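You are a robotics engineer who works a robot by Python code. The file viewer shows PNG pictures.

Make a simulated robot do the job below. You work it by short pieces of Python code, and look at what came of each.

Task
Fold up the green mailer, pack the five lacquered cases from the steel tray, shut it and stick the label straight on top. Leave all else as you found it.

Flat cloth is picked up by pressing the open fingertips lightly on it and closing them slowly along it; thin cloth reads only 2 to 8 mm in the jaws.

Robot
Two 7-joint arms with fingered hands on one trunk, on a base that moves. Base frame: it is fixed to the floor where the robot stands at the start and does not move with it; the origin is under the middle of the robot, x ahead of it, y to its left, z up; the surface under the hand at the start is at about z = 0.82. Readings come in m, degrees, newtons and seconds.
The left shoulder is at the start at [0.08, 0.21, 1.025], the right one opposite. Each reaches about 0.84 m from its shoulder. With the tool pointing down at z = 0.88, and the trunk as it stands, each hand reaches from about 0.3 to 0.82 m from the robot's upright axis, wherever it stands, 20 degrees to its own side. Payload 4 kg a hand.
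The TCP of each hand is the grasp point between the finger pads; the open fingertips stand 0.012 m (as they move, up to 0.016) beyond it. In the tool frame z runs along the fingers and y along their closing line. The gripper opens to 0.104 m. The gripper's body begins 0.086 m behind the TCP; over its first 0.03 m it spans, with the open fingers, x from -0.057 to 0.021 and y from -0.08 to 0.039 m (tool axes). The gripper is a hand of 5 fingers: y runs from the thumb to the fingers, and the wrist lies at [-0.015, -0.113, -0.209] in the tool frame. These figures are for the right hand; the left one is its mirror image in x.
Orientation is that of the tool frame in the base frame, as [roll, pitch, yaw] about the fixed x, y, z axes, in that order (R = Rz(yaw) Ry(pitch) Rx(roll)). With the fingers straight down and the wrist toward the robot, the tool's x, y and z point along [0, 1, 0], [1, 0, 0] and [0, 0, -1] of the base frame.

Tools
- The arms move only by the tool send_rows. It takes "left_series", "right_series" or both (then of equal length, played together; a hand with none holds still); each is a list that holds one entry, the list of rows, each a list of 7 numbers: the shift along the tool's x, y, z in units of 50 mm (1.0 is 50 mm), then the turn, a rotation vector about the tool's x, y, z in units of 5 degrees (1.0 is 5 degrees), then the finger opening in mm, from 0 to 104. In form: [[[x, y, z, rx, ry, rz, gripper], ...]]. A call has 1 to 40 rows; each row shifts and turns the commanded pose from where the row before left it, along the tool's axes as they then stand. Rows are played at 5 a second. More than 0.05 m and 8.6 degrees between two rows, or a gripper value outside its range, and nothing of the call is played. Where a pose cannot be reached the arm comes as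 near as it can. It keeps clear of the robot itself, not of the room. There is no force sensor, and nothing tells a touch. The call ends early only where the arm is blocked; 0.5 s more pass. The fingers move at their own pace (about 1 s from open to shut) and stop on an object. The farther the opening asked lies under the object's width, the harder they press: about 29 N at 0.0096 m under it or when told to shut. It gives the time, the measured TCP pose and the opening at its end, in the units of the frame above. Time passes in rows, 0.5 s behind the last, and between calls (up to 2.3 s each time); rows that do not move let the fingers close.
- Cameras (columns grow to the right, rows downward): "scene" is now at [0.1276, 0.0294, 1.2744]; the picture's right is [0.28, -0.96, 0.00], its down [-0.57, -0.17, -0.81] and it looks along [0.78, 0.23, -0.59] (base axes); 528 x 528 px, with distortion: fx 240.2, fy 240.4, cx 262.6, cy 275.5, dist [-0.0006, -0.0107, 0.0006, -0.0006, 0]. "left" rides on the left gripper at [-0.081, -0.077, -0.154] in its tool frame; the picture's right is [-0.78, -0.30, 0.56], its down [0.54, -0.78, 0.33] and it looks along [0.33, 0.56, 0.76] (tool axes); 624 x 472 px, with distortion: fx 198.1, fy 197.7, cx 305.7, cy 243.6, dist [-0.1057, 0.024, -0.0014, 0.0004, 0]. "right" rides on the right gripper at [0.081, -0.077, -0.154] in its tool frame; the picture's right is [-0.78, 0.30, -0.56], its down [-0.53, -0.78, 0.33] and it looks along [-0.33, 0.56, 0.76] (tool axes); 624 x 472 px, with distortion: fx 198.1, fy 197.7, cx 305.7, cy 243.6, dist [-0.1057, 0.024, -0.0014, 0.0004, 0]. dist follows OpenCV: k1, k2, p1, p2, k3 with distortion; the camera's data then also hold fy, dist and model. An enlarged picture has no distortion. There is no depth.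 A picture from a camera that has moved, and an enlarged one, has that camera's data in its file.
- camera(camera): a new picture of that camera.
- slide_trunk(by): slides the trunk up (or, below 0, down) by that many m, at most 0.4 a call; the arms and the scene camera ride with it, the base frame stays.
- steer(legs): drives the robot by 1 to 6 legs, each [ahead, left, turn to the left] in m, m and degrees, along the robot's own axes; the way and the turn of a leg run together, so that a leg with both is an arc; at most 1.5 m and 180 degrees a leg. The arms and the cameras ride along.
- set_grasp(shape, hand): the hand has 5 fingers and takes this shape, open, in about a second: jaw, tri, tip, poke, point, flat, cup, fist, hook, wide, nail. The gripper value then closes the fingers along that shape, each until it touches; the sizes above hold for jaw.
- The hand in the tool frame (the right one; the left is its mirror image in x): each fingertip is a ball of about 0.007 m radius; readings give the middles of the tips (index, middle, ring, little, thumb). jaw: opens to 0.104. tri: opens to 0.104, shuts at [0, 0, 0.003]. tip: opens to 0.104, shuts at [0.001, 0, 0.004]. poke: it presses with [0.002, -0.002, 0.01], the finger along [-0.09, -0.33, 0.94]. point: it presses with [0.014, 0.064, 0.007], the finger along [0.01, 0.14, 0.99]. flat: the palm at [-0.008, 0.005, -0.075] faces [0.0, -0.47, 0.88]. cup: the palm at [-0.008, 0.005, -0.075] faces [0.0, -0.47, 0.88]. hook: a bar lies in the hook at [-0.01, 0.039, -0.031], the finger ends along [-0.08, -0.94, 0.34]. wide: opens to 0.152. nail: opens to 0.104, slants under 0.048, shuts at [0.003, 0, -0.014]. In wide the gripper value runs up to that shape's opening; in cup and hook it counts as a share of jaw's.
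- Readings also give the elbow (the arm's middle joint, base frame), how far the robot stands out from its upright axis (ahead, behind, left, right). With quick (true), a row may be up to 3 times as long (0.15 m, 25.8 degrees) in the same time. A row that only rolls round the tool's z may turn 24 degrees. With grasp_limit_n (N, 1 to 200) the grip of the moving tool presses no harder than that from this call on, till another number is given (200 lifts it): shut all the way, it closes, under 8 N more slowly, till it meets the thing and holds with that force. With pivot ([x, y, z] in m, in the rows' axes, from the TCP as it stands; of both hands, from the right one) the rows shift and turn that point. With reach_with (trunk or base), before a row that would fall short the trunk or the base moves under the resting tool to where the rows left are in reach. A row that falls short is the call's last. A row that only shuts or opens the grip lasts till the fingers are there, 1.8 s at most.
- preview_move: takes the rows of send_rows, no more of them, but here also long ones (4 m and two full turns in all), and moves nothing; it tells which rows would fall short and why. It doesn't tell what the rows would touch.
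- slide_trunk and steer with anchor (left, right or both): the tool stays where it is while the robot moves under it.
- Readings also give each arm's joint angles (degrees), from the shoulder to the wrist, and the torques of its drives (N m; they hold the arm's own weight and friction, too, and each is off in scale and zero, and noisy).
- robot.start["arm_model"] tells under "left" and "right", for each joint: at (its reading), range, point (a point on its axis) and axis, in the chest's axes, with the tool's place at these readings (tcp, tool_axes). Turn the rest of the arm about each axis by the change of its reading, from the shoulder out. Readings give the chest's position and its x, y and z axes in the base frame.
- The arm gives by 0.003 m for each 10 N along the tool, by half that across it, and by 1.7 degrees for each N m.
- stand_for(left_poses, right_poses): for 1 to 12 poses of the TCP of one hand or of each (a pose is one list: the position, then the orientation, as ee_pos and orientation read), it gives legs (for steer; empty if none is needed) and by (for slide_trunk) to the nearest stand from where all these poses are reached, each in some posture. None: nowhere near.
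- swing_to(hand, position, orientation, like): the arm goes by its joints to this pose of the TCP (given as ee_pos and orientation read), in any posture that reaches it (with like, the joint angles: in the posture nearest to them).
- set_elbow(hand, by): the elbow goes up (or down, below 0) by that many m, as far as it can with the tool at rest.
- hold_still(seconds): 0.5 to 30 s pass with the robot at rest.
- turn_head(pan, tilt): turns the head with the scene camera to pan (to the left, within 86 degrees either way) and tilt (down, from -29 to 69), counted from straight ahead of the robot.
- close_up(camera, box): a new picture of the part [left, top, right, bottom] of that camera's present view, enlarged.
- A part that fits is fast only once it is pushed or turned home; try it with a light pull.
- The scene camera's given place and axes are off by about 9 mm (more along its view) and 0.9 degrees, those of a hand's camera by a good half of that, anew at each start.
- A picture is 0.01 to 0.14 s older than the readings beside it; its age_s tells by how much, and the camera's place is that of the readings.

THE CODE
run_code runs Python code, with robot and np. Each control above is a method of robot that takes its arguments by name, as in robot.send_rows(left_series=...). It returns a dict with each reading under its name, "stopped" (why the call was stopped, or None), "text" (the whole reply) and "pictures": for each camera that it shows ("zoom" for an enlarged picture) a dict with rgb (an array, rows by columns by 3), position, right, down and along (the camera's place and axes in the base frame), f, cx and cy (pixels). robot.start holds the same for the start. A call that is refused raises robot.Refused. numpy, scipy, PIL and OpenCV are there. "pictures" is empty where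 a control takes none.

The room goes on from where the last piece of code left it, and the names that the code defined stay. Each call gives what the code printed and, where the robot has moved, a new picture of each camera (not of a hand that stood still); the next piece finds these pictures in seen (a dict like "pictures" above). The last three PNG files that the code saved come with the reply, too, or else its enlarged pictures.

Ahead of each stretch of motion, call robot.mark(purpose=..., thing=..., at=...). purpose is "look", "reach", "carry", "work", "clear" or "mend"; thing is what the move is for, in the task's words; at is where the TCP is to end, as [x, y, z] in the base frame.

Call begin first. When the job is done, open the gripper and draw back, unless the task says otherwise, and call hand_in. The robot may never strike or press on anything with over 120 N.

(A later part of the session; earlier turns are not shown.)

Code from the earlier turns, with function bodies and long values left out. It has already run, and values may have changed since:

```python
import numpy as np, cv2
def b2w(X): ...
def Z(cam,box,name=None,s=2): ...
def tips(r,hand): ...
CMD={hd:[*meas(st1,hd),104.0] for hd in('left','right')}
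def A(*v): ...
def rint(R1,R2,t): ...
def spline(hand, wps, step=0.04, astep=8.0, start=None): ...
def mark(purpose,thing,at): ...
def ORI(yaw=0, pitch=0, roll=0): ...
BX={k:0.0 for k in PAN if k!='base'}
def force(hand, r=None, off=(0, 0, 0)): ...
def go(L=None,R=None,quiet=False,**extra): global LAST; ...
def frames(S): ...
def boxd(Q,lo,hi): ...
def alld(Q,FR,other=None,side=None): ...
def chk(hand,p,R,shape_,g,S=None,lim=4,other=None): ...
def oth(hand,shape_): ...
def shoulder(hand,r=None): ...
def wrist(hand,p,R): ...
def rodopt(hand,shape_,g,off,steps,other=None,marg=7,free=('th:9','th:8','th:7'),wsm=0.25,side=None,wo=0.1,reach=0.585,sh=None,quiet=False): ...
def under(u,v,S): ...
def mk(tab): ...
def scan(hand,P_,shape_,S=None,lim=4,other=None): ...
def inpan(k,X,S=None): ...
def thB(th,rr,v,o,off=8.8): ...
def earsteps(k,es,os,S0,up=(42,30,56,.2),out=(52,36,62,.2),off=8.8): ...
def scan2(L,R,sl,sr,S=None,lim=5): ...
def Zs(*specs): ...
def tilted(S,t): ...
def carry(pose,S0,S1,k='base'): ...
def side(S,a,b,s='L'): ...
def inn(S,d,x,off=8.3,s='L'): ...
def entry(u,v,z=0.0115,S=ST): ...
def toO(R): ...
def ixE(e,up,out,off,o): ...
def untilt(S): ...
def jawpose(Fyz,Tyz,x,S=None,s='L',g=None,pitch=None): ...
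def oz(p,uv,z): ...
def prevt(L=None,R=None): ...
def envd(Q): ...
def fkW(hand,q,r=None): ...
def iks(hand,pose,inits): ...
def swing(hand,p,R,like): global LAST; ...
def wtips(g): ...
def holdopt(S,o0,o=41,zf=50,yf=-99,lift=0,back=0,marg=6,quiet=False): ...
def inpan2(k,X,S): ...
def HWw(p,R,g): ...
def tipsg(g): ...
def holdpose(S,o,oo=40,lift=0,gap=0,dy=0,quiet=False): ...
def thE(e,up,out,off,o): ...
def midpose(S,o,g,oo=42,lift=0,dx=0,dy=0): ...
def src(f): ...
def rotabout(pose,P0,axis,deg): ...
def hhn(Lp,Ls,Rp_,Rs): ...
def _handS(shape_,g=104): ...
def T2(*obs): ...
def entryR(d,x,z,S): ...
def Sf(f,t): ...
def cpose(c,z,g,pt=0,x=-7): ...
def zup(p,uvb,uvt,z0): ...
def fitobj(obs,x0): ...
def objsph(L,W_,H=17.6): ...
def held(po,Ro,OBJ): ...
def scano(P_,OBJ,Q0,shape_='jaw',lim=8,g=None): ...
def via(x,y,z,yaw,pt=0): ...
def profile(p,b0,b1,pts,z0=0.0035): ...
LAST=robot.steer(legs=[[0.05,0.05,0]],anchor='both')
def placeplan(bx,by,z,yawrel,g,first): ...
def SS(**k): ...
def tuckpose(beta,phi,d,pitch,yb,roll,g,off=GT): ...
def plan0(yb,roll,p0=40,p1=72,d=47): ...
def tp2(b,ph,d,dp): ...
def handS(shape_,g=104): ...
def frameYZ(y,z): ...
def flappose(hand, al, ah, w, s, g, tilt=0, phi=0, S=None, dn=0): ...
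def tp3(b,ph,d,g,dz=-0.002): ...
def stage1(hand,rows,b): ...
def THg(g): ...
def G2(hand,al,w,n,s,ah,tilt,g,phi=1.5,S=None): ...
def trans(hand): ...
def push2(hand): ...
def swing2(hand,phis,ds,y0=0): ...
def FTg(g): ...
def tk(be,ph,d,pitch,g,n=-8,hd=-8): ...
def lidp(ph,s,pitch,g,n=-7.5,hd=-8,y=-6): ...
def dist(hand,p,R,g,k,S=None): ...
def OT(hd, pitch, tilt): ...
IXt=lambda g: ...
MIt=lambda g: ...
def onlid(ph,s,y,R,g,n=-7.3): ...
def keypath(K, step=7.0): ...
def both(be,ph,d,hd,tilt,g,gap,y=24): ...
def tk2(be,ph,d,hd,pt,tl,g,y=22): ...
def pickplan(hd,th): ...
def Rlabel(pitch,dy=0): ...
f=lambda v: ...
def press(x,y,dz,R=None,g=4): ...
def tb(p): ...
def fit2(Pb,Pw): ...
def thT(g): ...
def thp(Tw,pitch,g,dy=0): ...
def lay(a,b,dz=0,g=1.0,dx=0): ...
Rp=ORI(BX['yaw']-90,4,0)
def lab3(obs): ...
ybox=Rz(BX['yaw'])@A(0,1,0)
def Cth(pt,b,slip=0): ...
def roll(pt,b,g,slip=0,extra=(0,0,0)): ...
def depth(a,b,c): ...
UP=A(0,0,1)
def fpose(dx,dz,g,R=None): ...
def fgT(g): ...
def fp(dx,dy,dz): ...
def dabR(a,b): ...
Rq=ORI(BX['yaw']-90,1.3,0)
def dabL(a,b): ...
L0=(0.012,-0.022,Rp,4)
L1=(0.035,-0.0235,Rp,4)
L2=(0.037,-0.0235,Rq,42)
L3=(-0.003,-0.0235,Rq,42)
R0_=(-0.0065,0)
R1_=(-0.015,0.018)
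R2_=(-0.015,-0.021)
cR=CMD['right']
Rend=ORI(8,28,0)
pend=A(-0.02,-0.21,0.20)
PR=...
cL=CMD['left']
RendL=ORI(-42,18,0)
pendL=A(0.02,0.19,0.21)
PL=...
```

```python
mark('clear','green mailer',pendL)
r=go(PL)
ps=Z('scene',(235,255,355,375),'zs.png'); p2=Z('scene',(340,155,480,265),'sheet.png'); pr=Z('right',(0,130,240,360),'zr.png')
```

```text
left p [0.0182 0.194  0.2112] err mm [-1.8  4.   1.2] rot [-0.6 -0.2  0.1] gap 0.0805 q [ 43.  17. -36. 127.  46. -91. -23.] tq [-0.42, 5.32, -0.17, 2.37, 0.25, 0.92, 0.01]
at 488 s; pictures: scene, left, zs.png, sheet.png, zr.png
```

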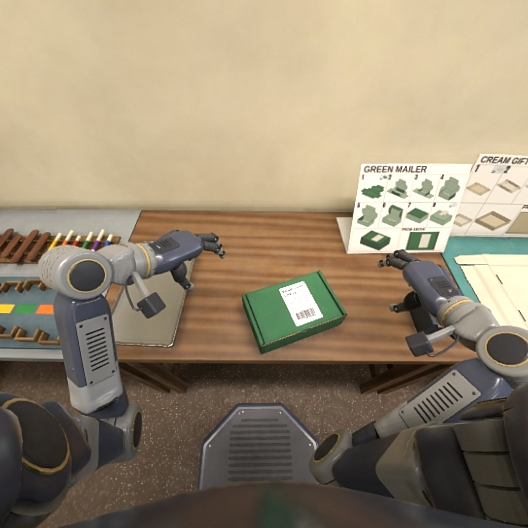

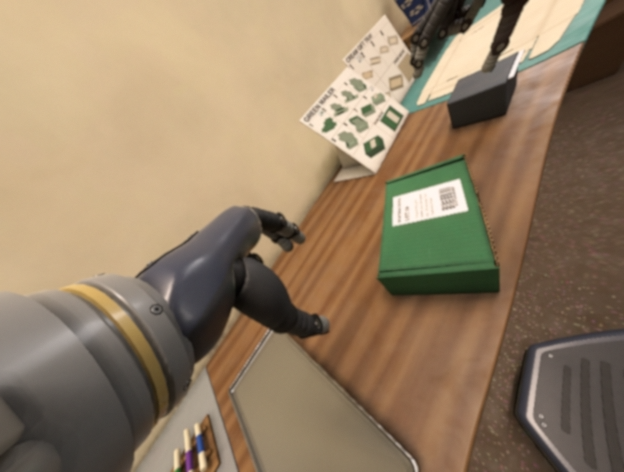

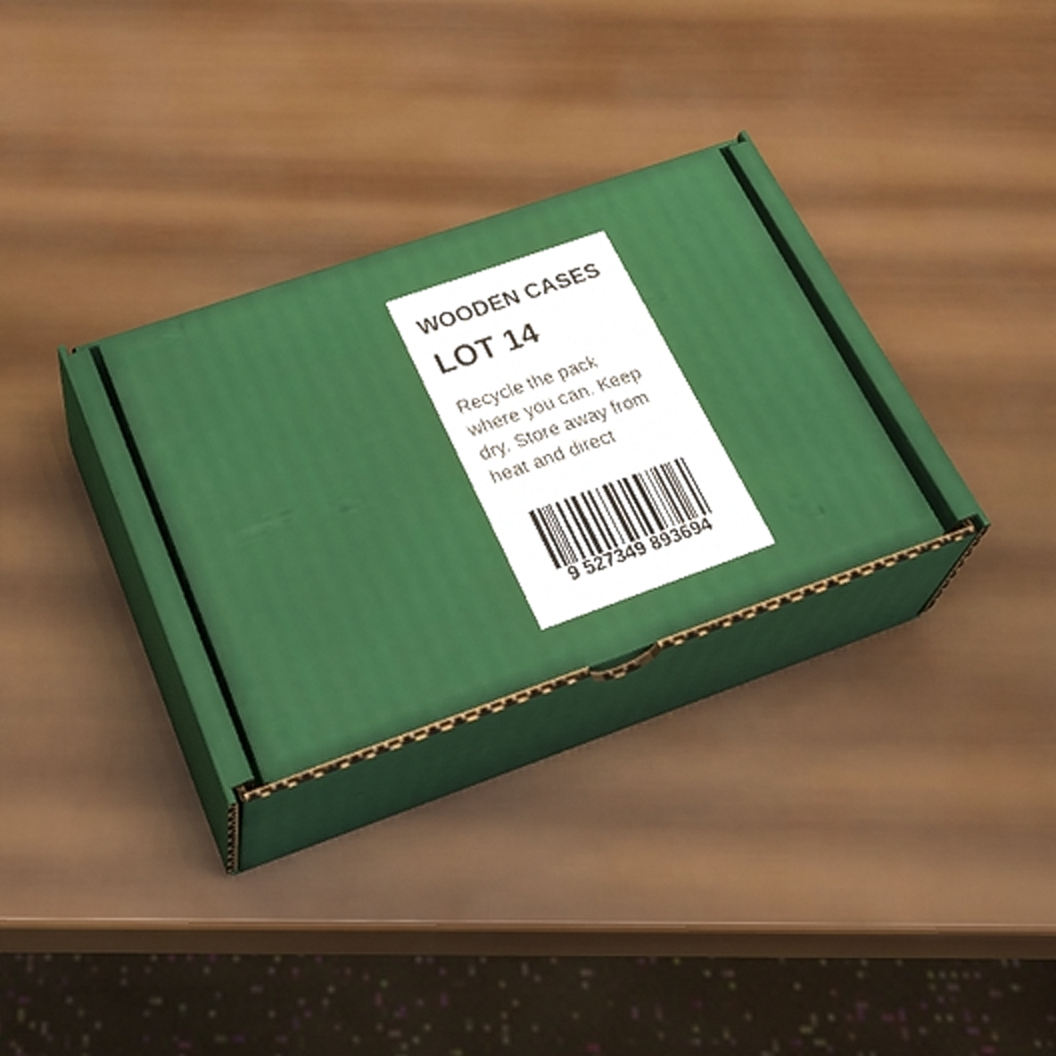

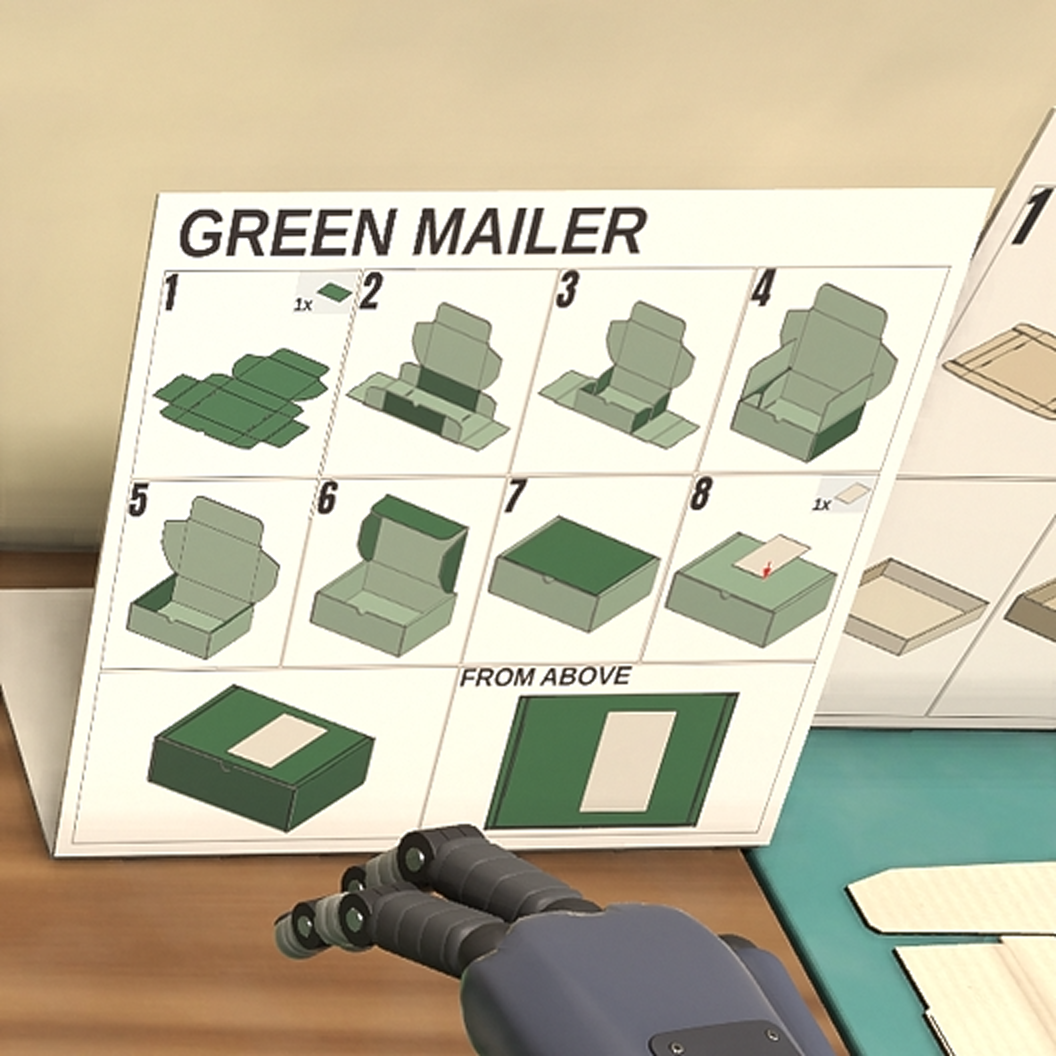

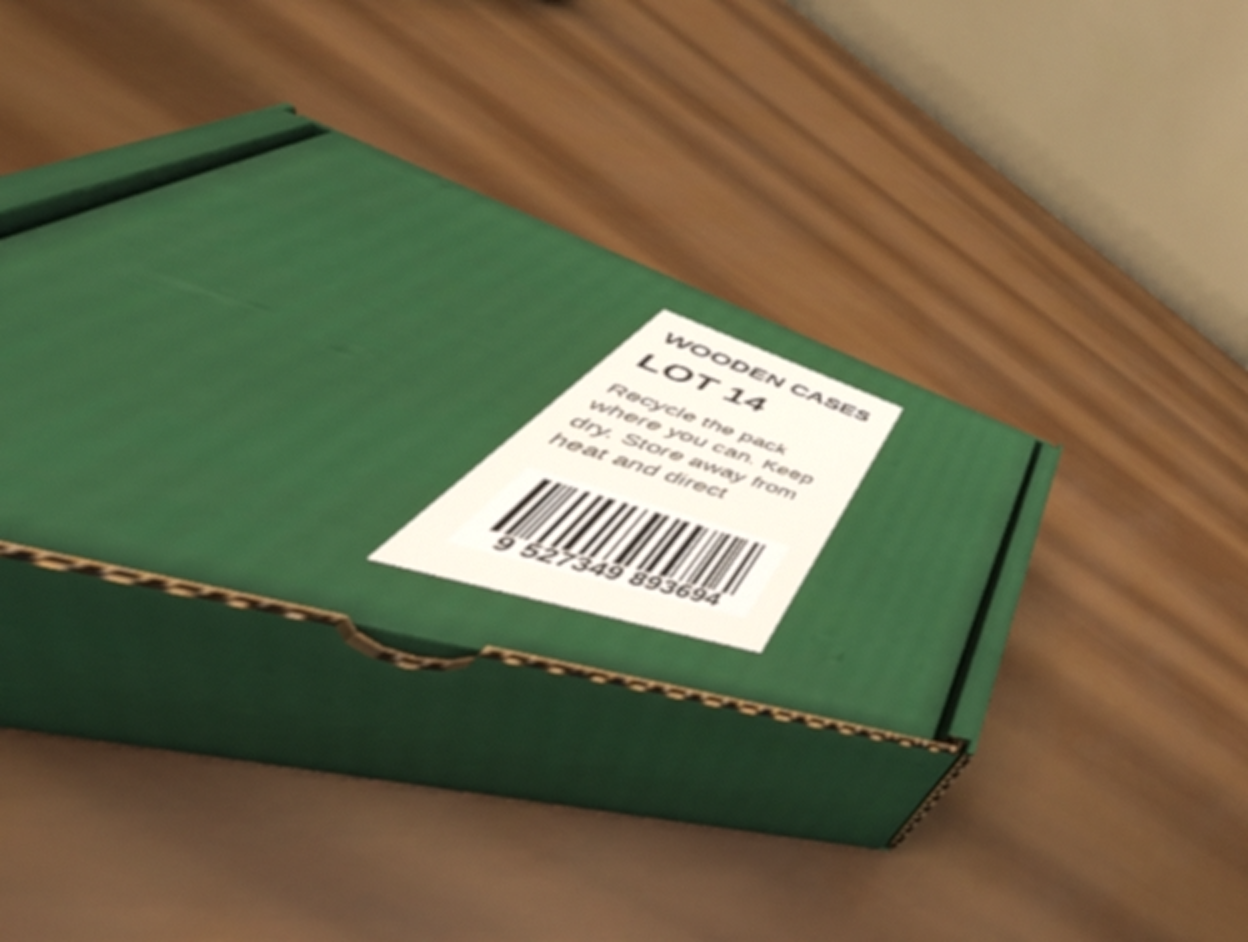

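```python
zt=lambda x:0.0731-(0.0747-x)*0.021
Lc=[oz(ps,u,z) for u,z in [((386,302),0.0727),((604,231),0.0727),((775,544),0.0703),((541,629),0.0703)]]
Bc=[oz(ps,u,z) for u,z in [((101,346),0.073),((718,149),0.073),((944,528),0.069),((261,780),0.069)]]
print(np.array([tb(p) for p in Lc]).round(1)); print(np.array([tb(p) for p in Bc]).round(1))
print([round(float(f(Lc[i]-Lc[(i+1)%4])-f(Bc[i]-Bc[(i+1)%4])),2) for i in range(4)])
pl=Z('left',(350,130,530,310),'zl.png'); p3=Z('scene',(60,200,260,400),'tray.png'); p4=Z('left',(420,30,550,150),'prn.png')
```

```text
[[ 55.1  17.4  72.7]
 [ 55.6 -58.4  72.7]
 [-58.9 -58.5  70.3]
 [-59.1  17.1  70.3]]
[[  70.4  106.    73. ]
 [  71.6 -107.8   73. ]
 [ -71.2 -108.5   69. ]
 [ -71.9  107.4   69. ]]
[0.07, -0.26, -0.03, 0.69]
at 488 s; pictures: zl.png, tray.png, prn.png
```

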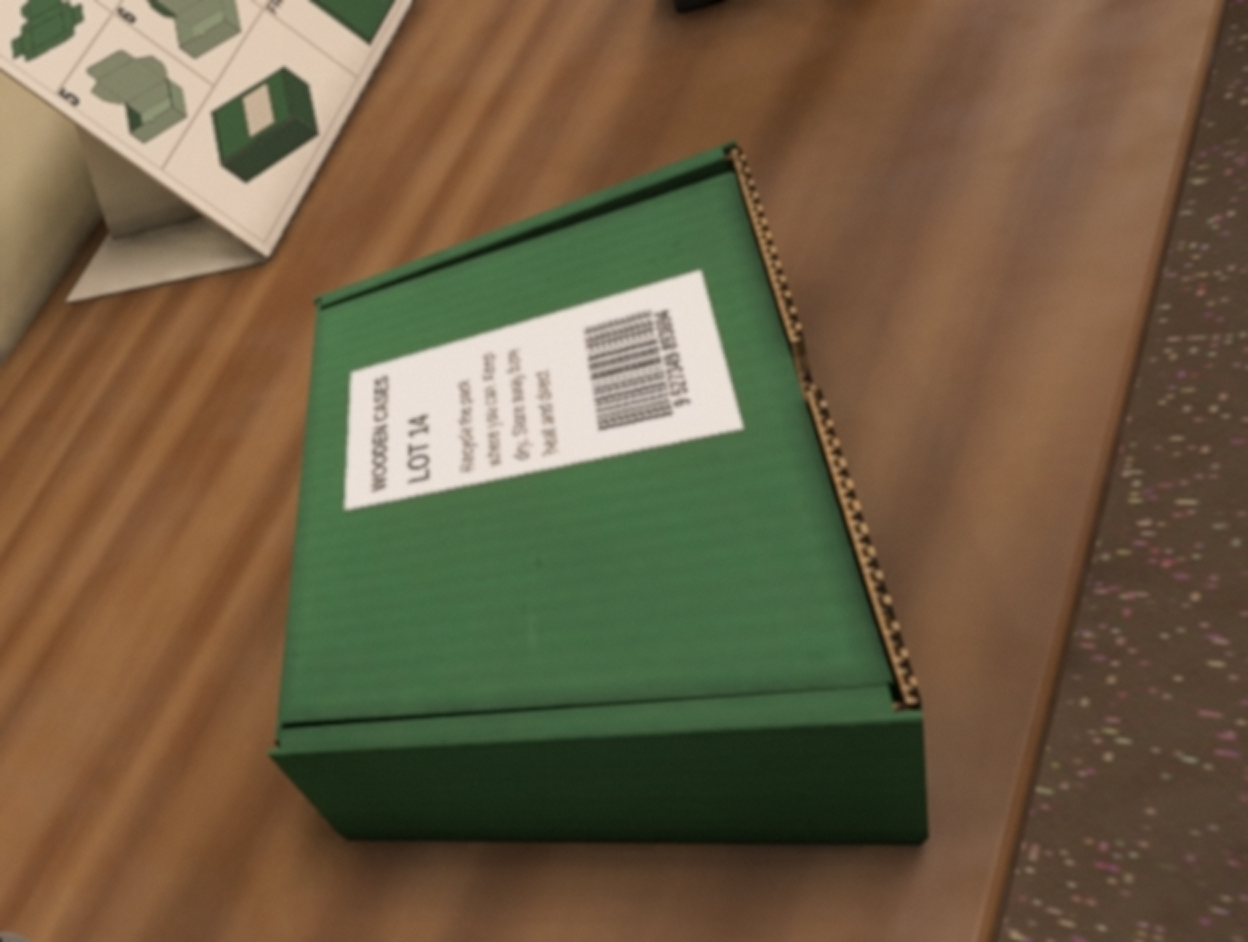

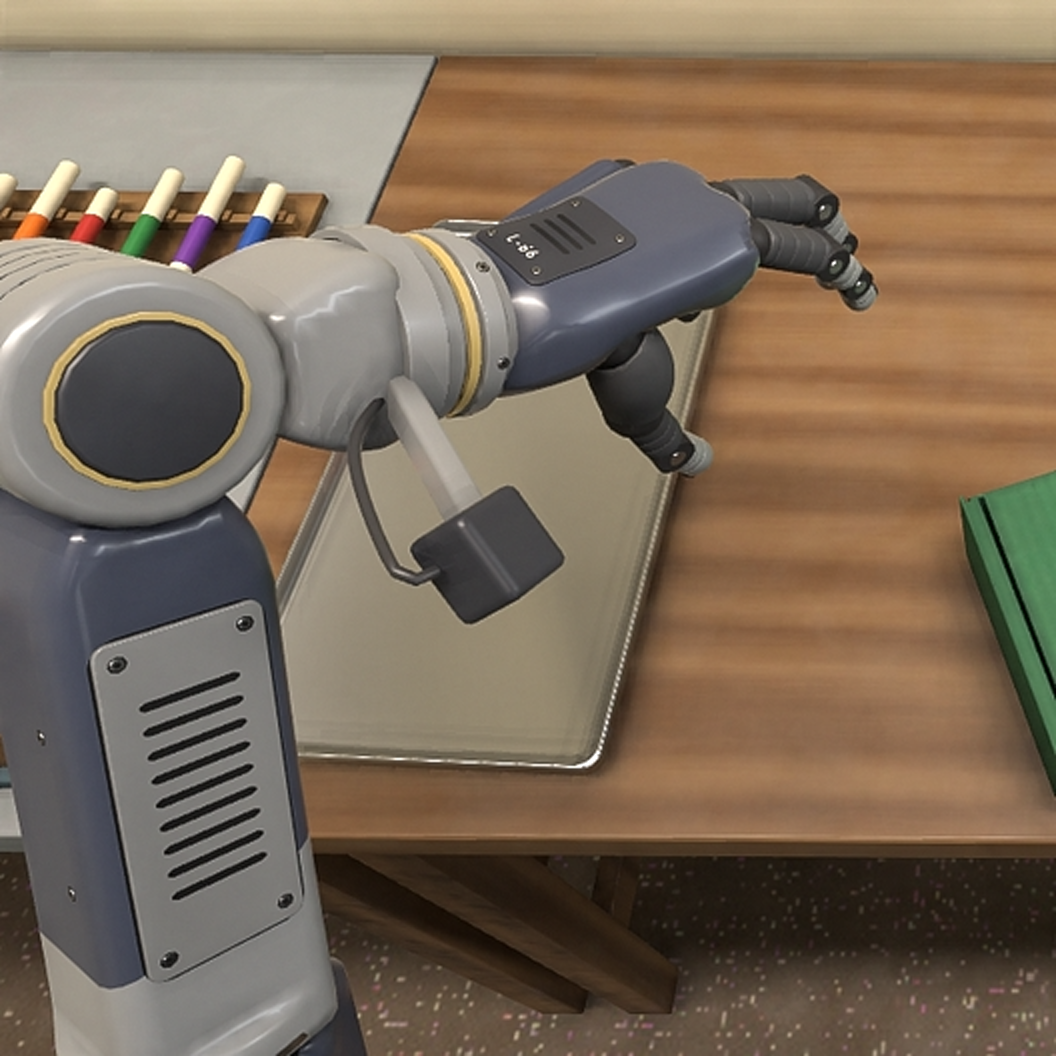

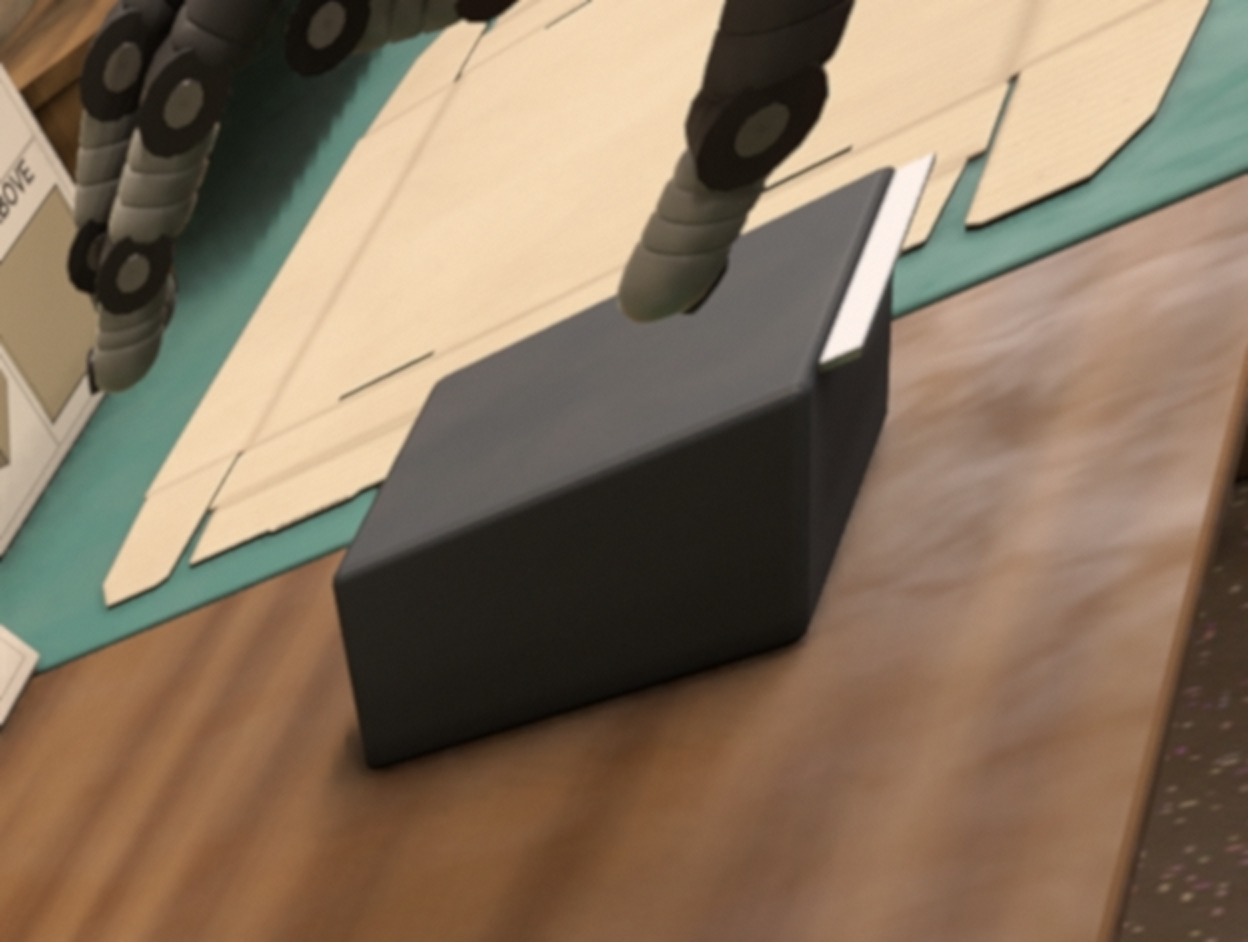

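Request:
hand_in()

```text
Handed in.
```

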